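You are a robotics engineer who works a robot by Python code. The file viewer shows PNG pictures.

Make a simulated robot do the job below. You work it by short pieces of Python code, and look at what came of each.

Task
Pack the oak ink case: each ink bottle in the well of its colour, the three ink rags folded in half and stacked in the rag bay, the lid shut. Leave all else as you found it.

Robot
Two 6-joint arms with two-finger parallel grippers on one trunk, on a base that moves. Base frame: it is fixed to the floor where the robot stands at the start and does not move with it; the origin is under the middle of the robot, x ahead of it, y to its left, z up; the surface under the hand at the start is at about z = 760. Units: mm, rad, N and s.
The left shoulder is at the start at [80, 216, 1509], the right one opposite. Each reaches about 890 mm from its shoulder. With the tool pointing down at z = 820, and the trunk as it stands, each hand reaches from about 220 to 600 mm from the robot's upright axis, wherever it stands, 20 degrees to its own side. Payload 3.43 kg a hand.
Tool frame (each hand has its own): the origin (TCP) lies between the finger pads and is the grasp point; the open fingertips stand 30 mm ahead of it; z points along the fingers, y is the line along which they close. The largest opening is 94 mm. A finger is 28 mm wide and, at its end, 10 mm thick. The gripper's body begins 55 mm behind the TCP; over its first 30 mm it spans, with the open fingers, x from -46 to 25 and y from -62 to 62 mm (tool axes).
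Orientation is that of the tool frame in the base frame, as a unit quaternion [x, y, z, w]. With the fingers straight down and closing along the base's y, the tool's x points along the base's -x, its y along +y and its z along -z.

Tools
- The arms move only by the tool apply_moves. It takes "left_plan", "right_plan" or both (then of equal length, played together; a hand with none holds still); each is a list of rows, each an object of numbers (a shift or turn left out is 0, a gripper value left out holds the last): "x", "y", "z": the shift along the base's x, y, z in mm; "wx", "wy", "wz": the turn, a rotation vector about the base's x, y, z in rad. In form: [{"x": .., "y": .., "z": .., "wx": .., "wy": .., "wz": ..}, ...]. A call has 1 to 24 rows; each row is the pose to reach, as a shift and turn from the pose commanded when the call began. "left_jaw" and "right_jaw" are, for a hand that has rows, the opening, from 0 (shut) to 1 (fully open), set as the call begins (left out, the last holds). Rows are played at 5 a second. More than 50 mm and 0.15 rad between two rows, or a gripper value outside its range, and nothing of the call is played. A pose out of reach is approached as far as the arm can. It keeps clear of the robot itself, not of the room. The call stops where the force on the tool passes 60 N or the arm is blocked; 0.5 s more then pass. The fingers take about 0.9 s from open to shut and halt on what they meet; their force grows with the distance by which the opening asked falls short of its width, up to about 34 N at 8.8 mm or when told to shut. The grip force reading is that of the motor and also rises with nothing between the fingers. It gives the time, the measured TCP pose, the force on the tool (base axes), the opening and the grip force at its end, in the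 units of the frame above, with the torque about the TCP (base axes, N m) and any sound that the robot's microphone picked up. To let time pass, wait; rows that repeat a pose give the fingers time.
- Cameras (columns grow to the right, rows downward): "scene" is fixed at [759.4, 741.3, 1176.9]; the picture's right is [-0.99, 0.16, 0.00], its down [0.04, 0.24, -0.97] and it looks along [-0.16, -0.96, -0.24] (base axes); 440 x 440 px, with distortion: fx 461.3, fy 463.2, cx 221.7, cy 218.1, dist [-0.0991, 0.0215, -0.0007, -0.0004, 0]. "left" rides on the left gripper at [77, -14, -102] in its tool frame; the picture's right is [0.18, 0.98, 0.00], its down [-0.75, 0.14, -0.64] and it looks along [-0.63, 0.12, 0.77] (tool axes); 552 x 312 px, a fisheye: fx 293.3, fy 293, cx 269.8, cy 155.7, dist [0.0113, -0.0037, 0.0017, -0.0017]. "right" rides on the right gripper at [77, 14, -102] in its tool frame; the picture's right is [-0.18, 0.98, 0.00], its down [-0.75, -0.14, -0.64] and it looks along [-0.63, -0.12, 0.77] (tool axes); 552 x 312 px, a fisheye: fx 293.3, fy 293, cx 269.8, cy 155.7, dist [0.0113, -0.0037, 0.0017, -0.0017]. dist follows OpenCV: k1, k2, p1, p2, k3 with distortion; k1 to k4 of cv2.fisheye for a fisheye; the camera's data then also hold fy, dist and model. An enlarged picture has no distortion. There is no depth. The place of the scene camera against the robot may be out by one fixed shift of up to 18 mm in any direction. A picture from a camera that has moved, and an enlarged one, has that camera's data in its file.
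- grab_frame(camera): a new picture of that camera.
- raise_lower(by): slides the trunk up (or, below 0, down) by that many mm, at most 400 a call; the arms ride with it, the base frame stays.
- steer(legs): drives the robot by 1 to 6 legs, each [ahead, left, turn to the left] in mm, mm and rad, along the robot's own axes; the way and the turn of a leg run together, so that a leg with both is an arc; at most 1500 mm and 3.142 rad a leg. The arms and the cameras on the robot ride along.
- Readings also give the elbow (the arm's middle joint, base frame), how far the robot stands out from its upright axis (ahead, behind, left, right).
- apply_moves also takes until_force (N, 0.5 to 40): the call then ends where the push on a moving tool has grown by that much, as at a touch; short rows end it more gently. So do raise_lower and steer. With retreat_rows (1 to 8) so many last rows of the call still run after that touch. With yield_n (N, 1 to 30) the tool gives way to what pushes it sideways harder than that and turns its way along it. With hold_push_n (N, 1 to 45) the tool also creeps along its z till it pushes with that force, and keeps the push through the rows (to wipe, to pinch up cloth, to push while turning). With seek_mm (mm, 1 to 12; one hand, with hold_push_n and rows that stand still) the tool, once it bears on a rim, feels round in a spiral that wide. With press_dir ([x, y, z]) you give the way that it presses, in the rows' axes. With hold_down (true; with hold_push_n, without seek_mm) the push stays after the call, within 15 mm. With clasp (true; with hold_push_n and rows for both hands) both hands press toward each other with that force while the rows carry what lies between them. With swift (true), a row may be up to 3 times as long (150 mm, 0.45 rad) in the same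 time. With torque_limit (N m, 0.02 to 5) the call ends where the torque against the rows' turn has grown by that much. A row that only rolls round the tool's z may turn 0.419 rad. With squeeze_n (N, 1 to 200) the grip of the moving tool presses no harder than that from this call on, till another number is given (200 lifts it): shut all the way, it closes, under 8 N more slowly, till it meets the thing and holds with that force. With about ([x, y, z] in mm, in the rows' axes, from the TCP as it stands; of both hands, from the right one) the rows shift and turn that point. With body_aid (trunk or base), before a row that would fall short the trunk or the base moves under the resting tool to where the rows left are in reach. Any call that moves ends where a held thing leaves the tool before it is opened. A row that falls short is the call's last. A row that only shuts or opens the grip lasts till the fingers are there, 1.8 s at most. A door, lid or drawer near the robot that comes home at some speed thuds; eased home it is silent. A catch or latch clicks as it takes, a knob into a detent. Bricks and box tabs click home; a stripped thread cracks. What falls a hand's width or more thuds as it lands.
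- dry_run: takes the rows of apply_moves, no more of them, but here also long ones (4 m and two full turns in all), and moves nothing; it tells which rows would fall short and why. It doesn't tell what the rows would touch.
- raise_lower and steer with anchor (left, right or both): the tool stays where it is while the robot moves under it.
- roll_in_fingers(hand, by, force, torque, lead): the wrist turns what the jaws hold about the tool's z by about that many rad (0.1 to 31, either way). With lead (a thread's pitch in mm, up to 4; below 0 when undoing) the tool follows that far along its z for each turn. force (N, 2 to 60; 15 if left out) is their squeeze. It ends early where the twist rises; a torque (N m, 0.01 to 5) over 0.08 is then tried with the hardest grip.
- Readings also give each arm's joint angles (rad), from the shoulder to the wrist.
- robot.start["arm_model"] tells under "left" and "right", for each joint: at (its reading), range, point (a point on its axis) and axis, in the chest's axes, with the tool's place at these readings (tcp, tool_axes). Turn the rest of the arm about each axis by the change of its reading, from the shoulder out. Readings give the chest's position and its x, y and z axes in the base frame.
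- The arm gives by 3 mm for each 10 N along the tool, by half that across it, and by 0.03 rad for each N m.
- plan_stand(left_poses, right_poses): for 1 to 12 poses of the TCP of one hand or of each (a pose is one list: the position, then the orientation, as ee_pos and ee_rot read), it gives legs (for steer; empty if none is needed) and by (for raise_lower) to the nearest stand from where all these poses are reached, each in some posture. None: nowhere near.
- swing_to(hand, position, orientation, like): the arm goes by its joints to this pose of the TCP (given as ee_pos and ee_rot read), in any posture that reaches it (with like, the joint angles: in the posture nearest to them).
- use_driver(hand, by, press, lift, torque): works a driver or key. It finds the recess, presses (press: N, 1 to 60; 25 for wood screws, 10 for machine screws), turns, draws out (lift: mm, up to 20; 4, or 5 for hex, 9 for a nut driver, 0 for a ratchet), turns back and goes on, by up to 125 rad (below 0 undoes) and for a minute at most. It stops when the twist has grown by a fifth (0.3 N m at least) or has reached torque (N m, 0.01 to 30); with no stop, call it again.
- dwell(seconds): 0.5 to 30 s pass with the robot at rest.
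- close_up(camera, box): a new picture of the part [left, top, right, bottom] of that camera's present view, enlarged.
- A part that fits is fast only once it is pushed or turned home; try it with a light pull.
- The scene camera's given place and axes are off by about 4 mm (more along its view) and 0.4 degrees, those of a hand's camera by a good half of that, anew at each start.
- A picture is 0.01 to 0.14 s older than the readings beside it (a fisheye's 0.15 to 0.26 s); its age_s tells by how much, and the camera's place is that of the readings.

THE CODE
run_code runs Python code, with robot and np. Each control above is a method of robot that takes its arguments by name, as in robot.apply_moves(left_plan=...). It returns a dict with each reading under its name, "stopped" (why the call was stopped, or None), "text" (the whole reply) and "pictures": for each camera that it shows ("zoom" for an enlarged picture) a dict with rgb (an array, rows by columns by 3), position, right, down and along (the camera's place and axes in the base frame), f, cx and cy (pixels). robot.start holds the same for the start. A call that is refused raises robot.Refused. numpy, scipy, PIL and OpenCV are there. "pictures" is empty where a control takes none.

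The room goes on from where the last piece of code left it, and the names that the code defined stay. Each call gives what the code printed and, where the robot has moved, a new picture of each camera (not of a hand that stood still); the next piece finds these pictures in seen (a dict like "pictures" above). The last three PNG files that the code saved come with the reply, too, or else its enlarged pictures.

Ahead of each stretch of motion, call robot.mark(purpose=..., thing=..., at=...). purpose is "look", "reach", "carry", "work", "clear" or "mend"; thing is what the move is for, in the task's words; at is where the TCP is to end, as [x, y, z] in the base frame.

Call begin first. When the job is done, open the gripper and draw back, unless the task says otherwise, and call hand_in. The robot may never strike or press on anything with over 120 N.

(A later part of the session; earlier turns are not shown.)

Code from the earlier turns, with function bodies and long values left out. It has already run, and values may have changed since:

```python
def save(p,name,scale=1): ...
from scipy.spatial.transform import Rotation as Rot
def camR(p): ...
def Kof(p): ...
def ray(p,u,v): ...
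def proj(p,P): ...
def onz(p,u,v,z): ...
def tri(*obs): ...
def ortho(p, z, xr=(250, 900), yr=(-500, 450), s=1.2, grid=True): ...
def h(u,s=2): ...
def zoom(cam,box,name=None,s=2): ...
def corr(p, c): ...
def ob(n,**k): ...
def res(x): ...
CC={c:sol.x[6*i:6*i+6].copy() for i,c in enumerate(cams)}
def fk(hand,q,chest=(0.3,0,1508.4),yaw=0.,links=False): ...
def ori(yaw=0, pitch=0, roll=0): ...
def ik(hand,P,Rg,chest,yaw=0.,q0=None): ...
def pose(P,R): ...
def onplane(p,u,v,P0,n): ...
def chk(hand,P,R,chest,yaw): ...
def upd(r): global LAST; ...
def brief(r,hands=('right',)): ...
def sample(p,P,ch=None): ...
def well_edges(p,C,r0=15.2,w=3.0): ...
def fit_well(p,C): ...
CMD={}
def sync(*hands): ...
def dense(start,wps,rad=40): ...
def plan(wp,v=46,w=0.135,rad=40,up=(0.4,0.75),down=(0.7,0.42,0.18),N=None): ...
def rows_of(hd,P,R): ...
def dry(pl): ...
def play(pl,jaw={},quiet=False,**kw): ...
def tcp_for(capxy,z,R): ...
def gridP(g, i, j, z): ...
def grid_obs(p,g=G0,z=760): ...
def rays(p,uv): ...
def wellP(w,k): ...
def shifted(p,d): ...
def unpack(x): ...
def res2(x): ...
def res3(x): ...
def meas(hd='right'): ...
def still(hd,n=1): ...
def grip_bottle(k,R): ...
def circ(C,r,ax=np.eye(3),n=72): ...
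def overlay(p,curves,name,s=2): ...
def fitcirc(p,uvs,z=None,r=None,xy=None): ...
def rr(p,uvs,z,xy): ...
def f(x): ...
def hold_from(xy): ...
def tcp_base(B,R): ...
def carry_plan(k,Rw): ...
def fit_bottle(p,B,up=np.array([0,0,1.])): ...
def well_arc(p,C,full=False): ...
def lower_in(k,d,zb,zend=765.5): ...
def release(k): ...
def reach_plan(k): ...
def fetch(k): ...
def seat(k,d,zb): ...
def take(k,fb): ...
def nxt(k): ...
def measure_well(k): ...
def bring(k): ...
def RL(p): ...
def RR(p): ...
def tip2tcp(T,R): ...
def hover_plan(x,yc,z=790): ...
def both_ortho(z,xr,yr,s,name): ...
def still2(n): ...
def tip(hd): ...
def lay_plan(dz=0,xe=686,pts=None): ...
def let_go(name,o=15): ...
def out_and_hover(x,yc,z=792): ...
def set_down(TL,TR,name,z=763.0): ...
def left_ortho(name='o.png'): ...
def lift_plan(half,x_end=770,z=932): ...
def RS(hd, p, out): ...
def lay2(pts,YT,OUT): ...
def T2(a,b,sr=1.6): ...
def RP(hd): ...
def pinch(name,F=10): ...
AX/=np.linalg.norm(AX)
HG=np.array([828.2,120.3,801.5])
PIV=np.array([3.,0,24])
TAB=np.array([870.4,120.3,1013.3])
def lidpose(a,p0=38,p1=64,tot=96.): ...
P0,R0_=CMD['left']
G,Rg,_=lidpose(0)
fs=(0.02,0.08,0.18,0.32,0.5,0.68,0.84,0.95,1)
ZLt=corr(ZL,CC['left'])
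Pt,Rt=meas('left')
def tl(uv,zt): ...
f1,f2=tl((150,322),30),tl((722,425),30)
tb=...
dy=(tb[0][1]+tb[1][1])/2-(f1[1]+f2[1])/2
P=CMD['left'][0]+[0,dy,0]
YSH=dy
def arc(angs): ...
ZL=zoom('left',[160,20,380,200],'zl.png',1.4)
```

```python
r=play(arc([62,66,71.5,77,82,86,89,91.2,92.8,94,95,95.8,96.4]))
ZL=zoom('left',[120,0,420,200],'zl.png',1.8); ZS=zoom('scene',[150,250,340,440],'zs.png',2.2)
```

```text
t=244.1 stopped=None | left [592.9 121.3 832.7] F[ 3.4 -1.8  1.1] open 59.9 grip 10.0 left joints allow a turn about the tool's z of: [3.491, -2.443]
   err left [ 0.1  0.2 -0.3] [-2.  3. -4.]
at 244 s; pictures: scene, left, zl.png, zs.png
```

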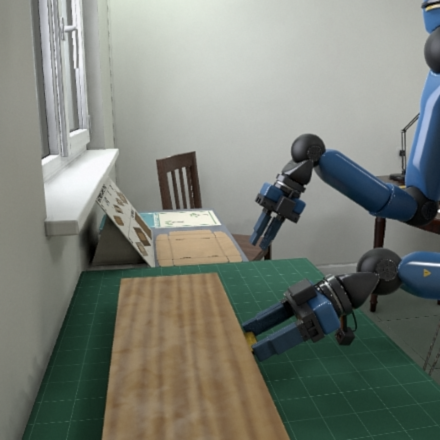

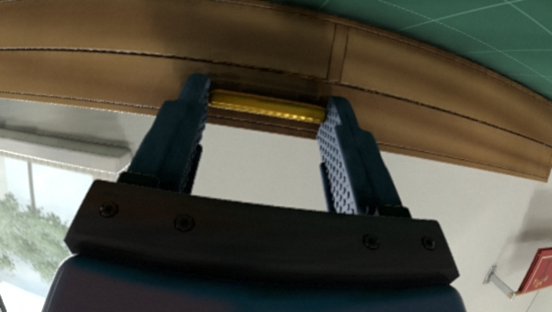

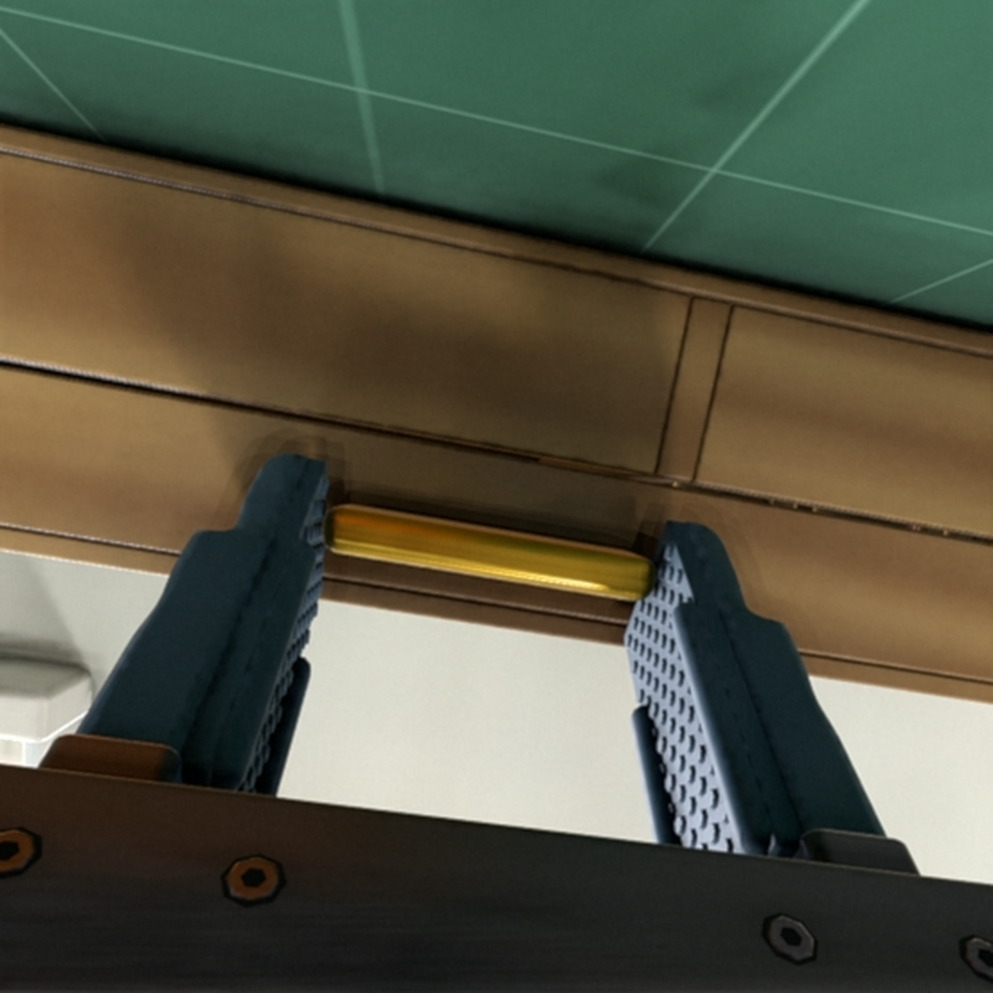

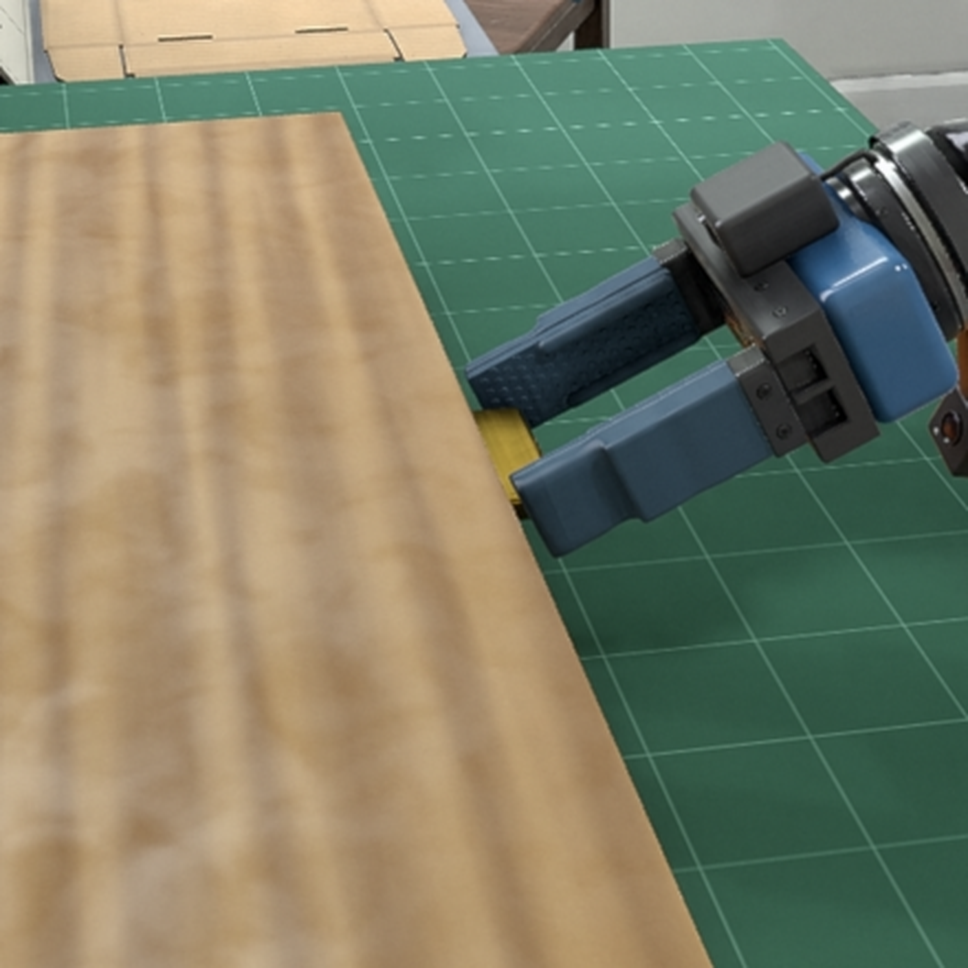

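```python
P,R=CMD['left']; T=P+[-85,15,85]
robot.mark(purpose='clear',thing='lid',at=T.tolist())
play(still('left'),jaw={'left':80},squeeze_n=200)
pl=plan({'left':[(P-R.apply([0,0,40]),R,20),(T,ori(0,48))]},v=32)
n=len(pl['left'][0]); pl.update(still('right',n)); dry(pl)
r=play(pl,jaw={'left':94,'right':94})
ZL=zoom('left',[60,0,500,170],'zl.png',2); ZR=zoom('right',[60,40,300,230],'zr.png',1.8); save(robot.grab_frame(camera='scene')['pictures']['scene'],'s.png',2)
```

```text
t=245.4 stopped=None | left [593.1 121.2 832. ] F[2.1 0.  0.8] open 79.9 grip 0.0 left joints allow a turn about the tool's z of: [3.491, -2.443]
   err left [ 0.3  0.1 -1. ] [-3.  3. -6.]
8 rows: every row is in reach
t=247.5 stopped=None | left [508.2 136.4 917.4] F[ 0.7 -0.8  1. ] open 93.9 grip 0.0 | right [ 520.1 -200.2  899.9] F[ 1.8 -0.4  3.7] open 93.7 grip 0.0 left joints allow a turn about the tool's z of: [3.142, -2.793] right joints allow a turn about the tool's z of: [4.538, -1.396]
   err left [ 0.4  0.3 -0.6] [ -2.  -0. -10.]
   err right [ 0.1 -0.2 -0.1] [3. 1. 7.]
at 247 s; pictures: scene, right, left, zl.png, zr.png, s.png
```

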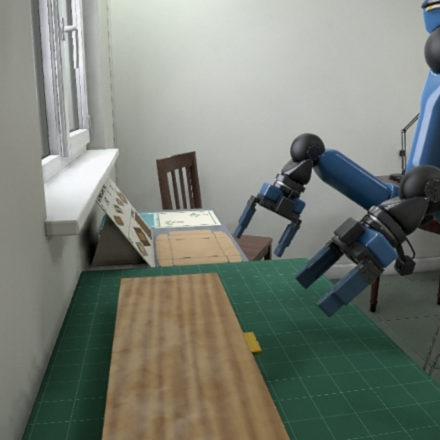

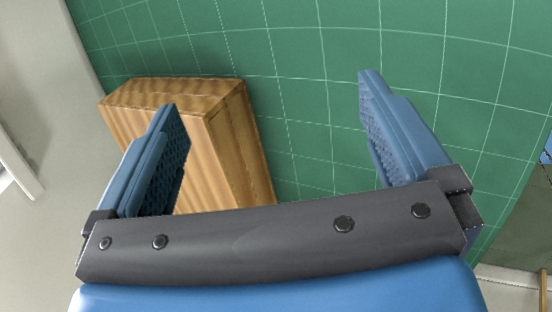

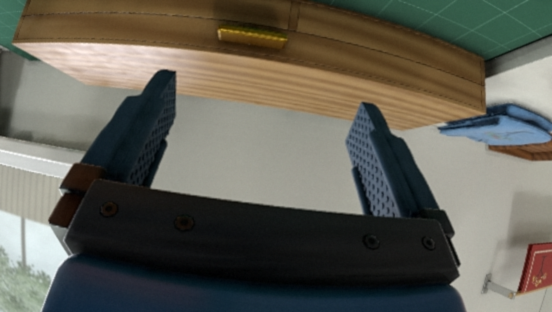

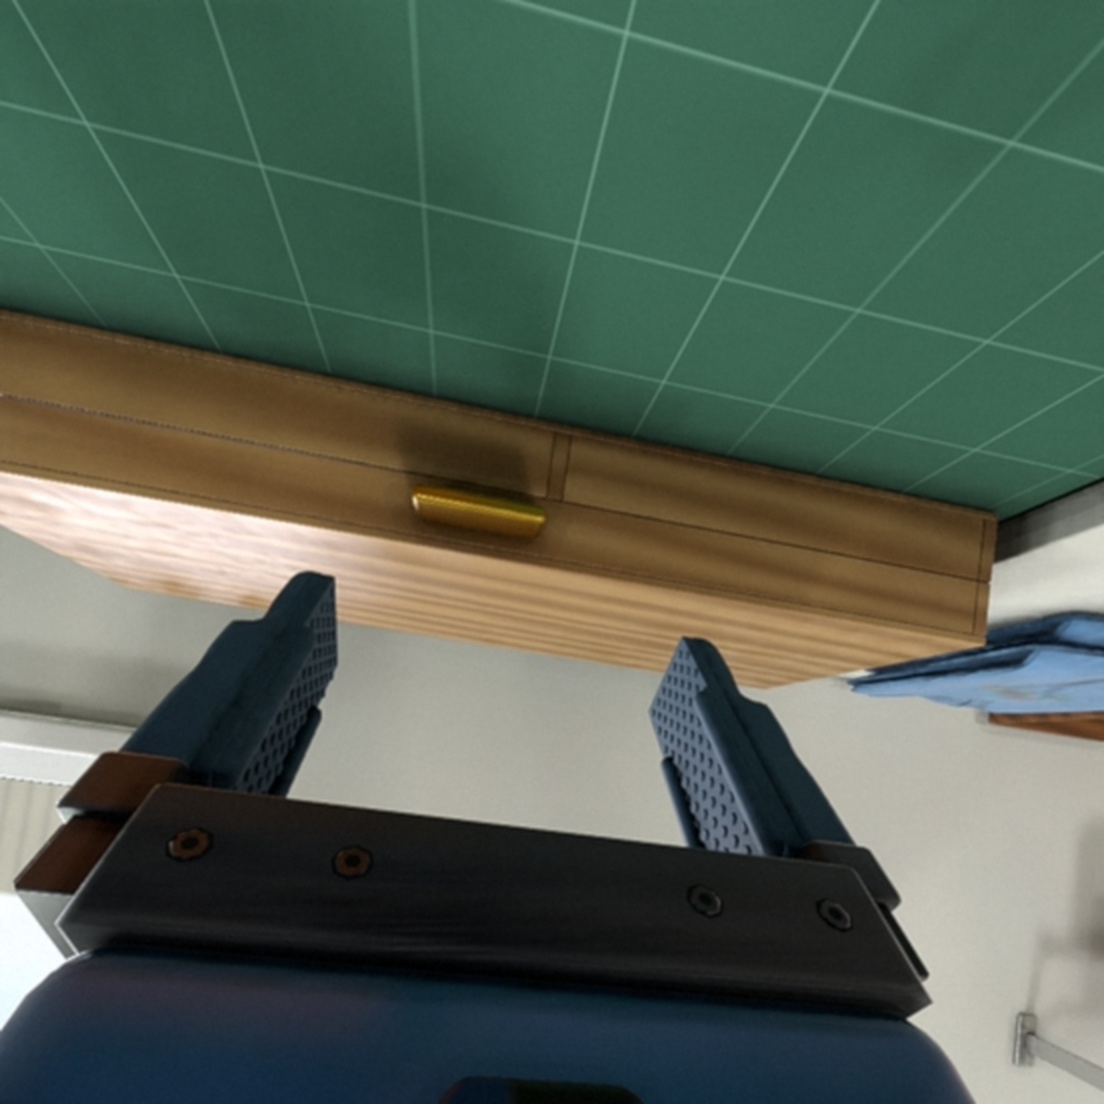

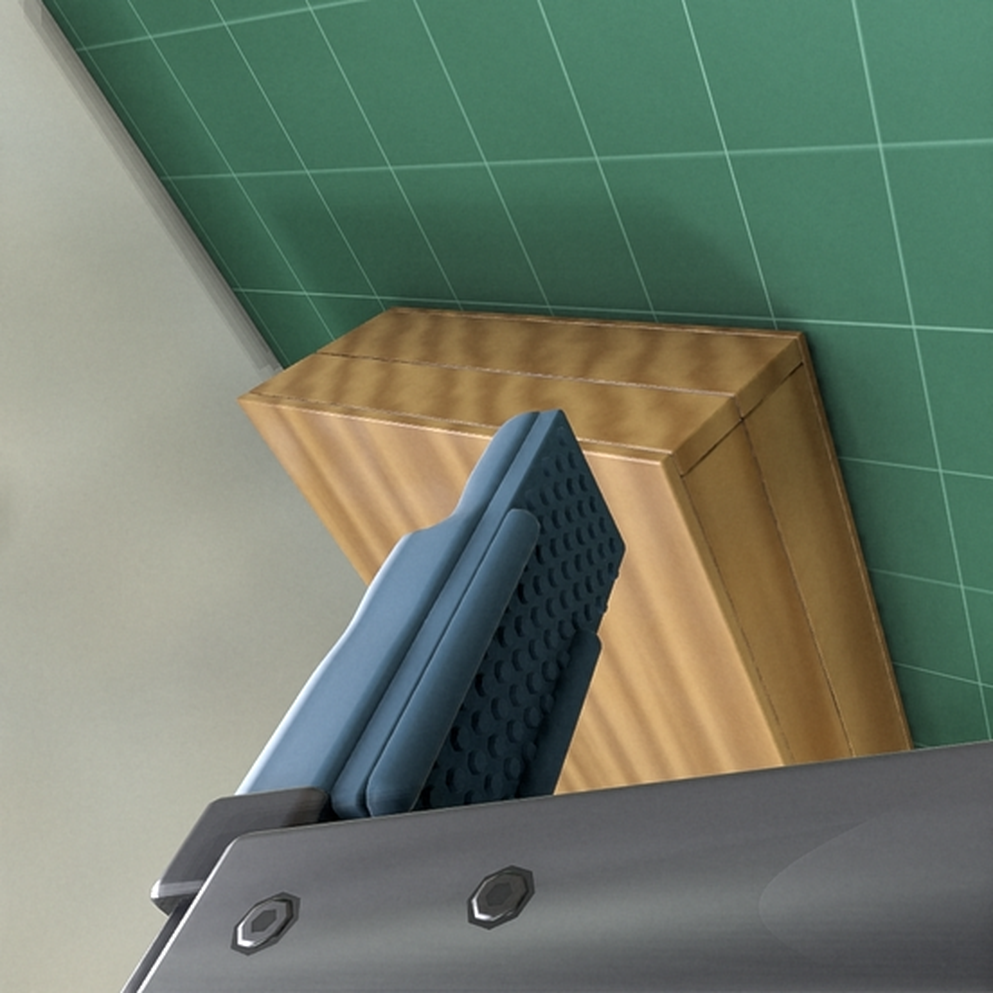

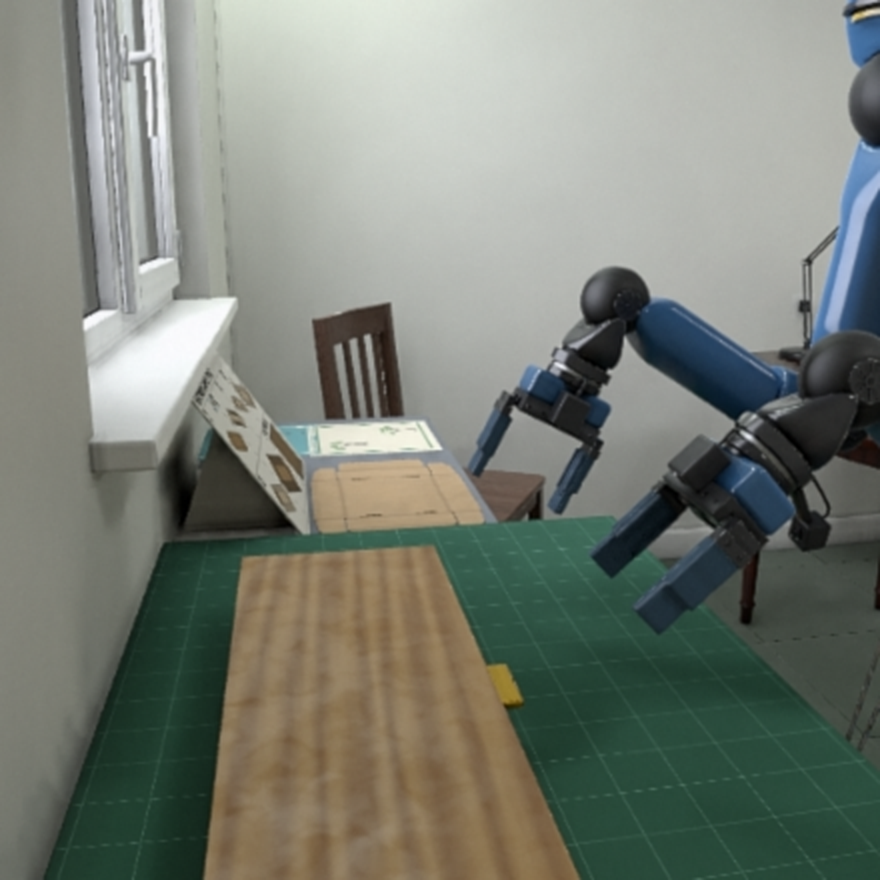

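Request:
hand_in()

```text
Handed in.
```

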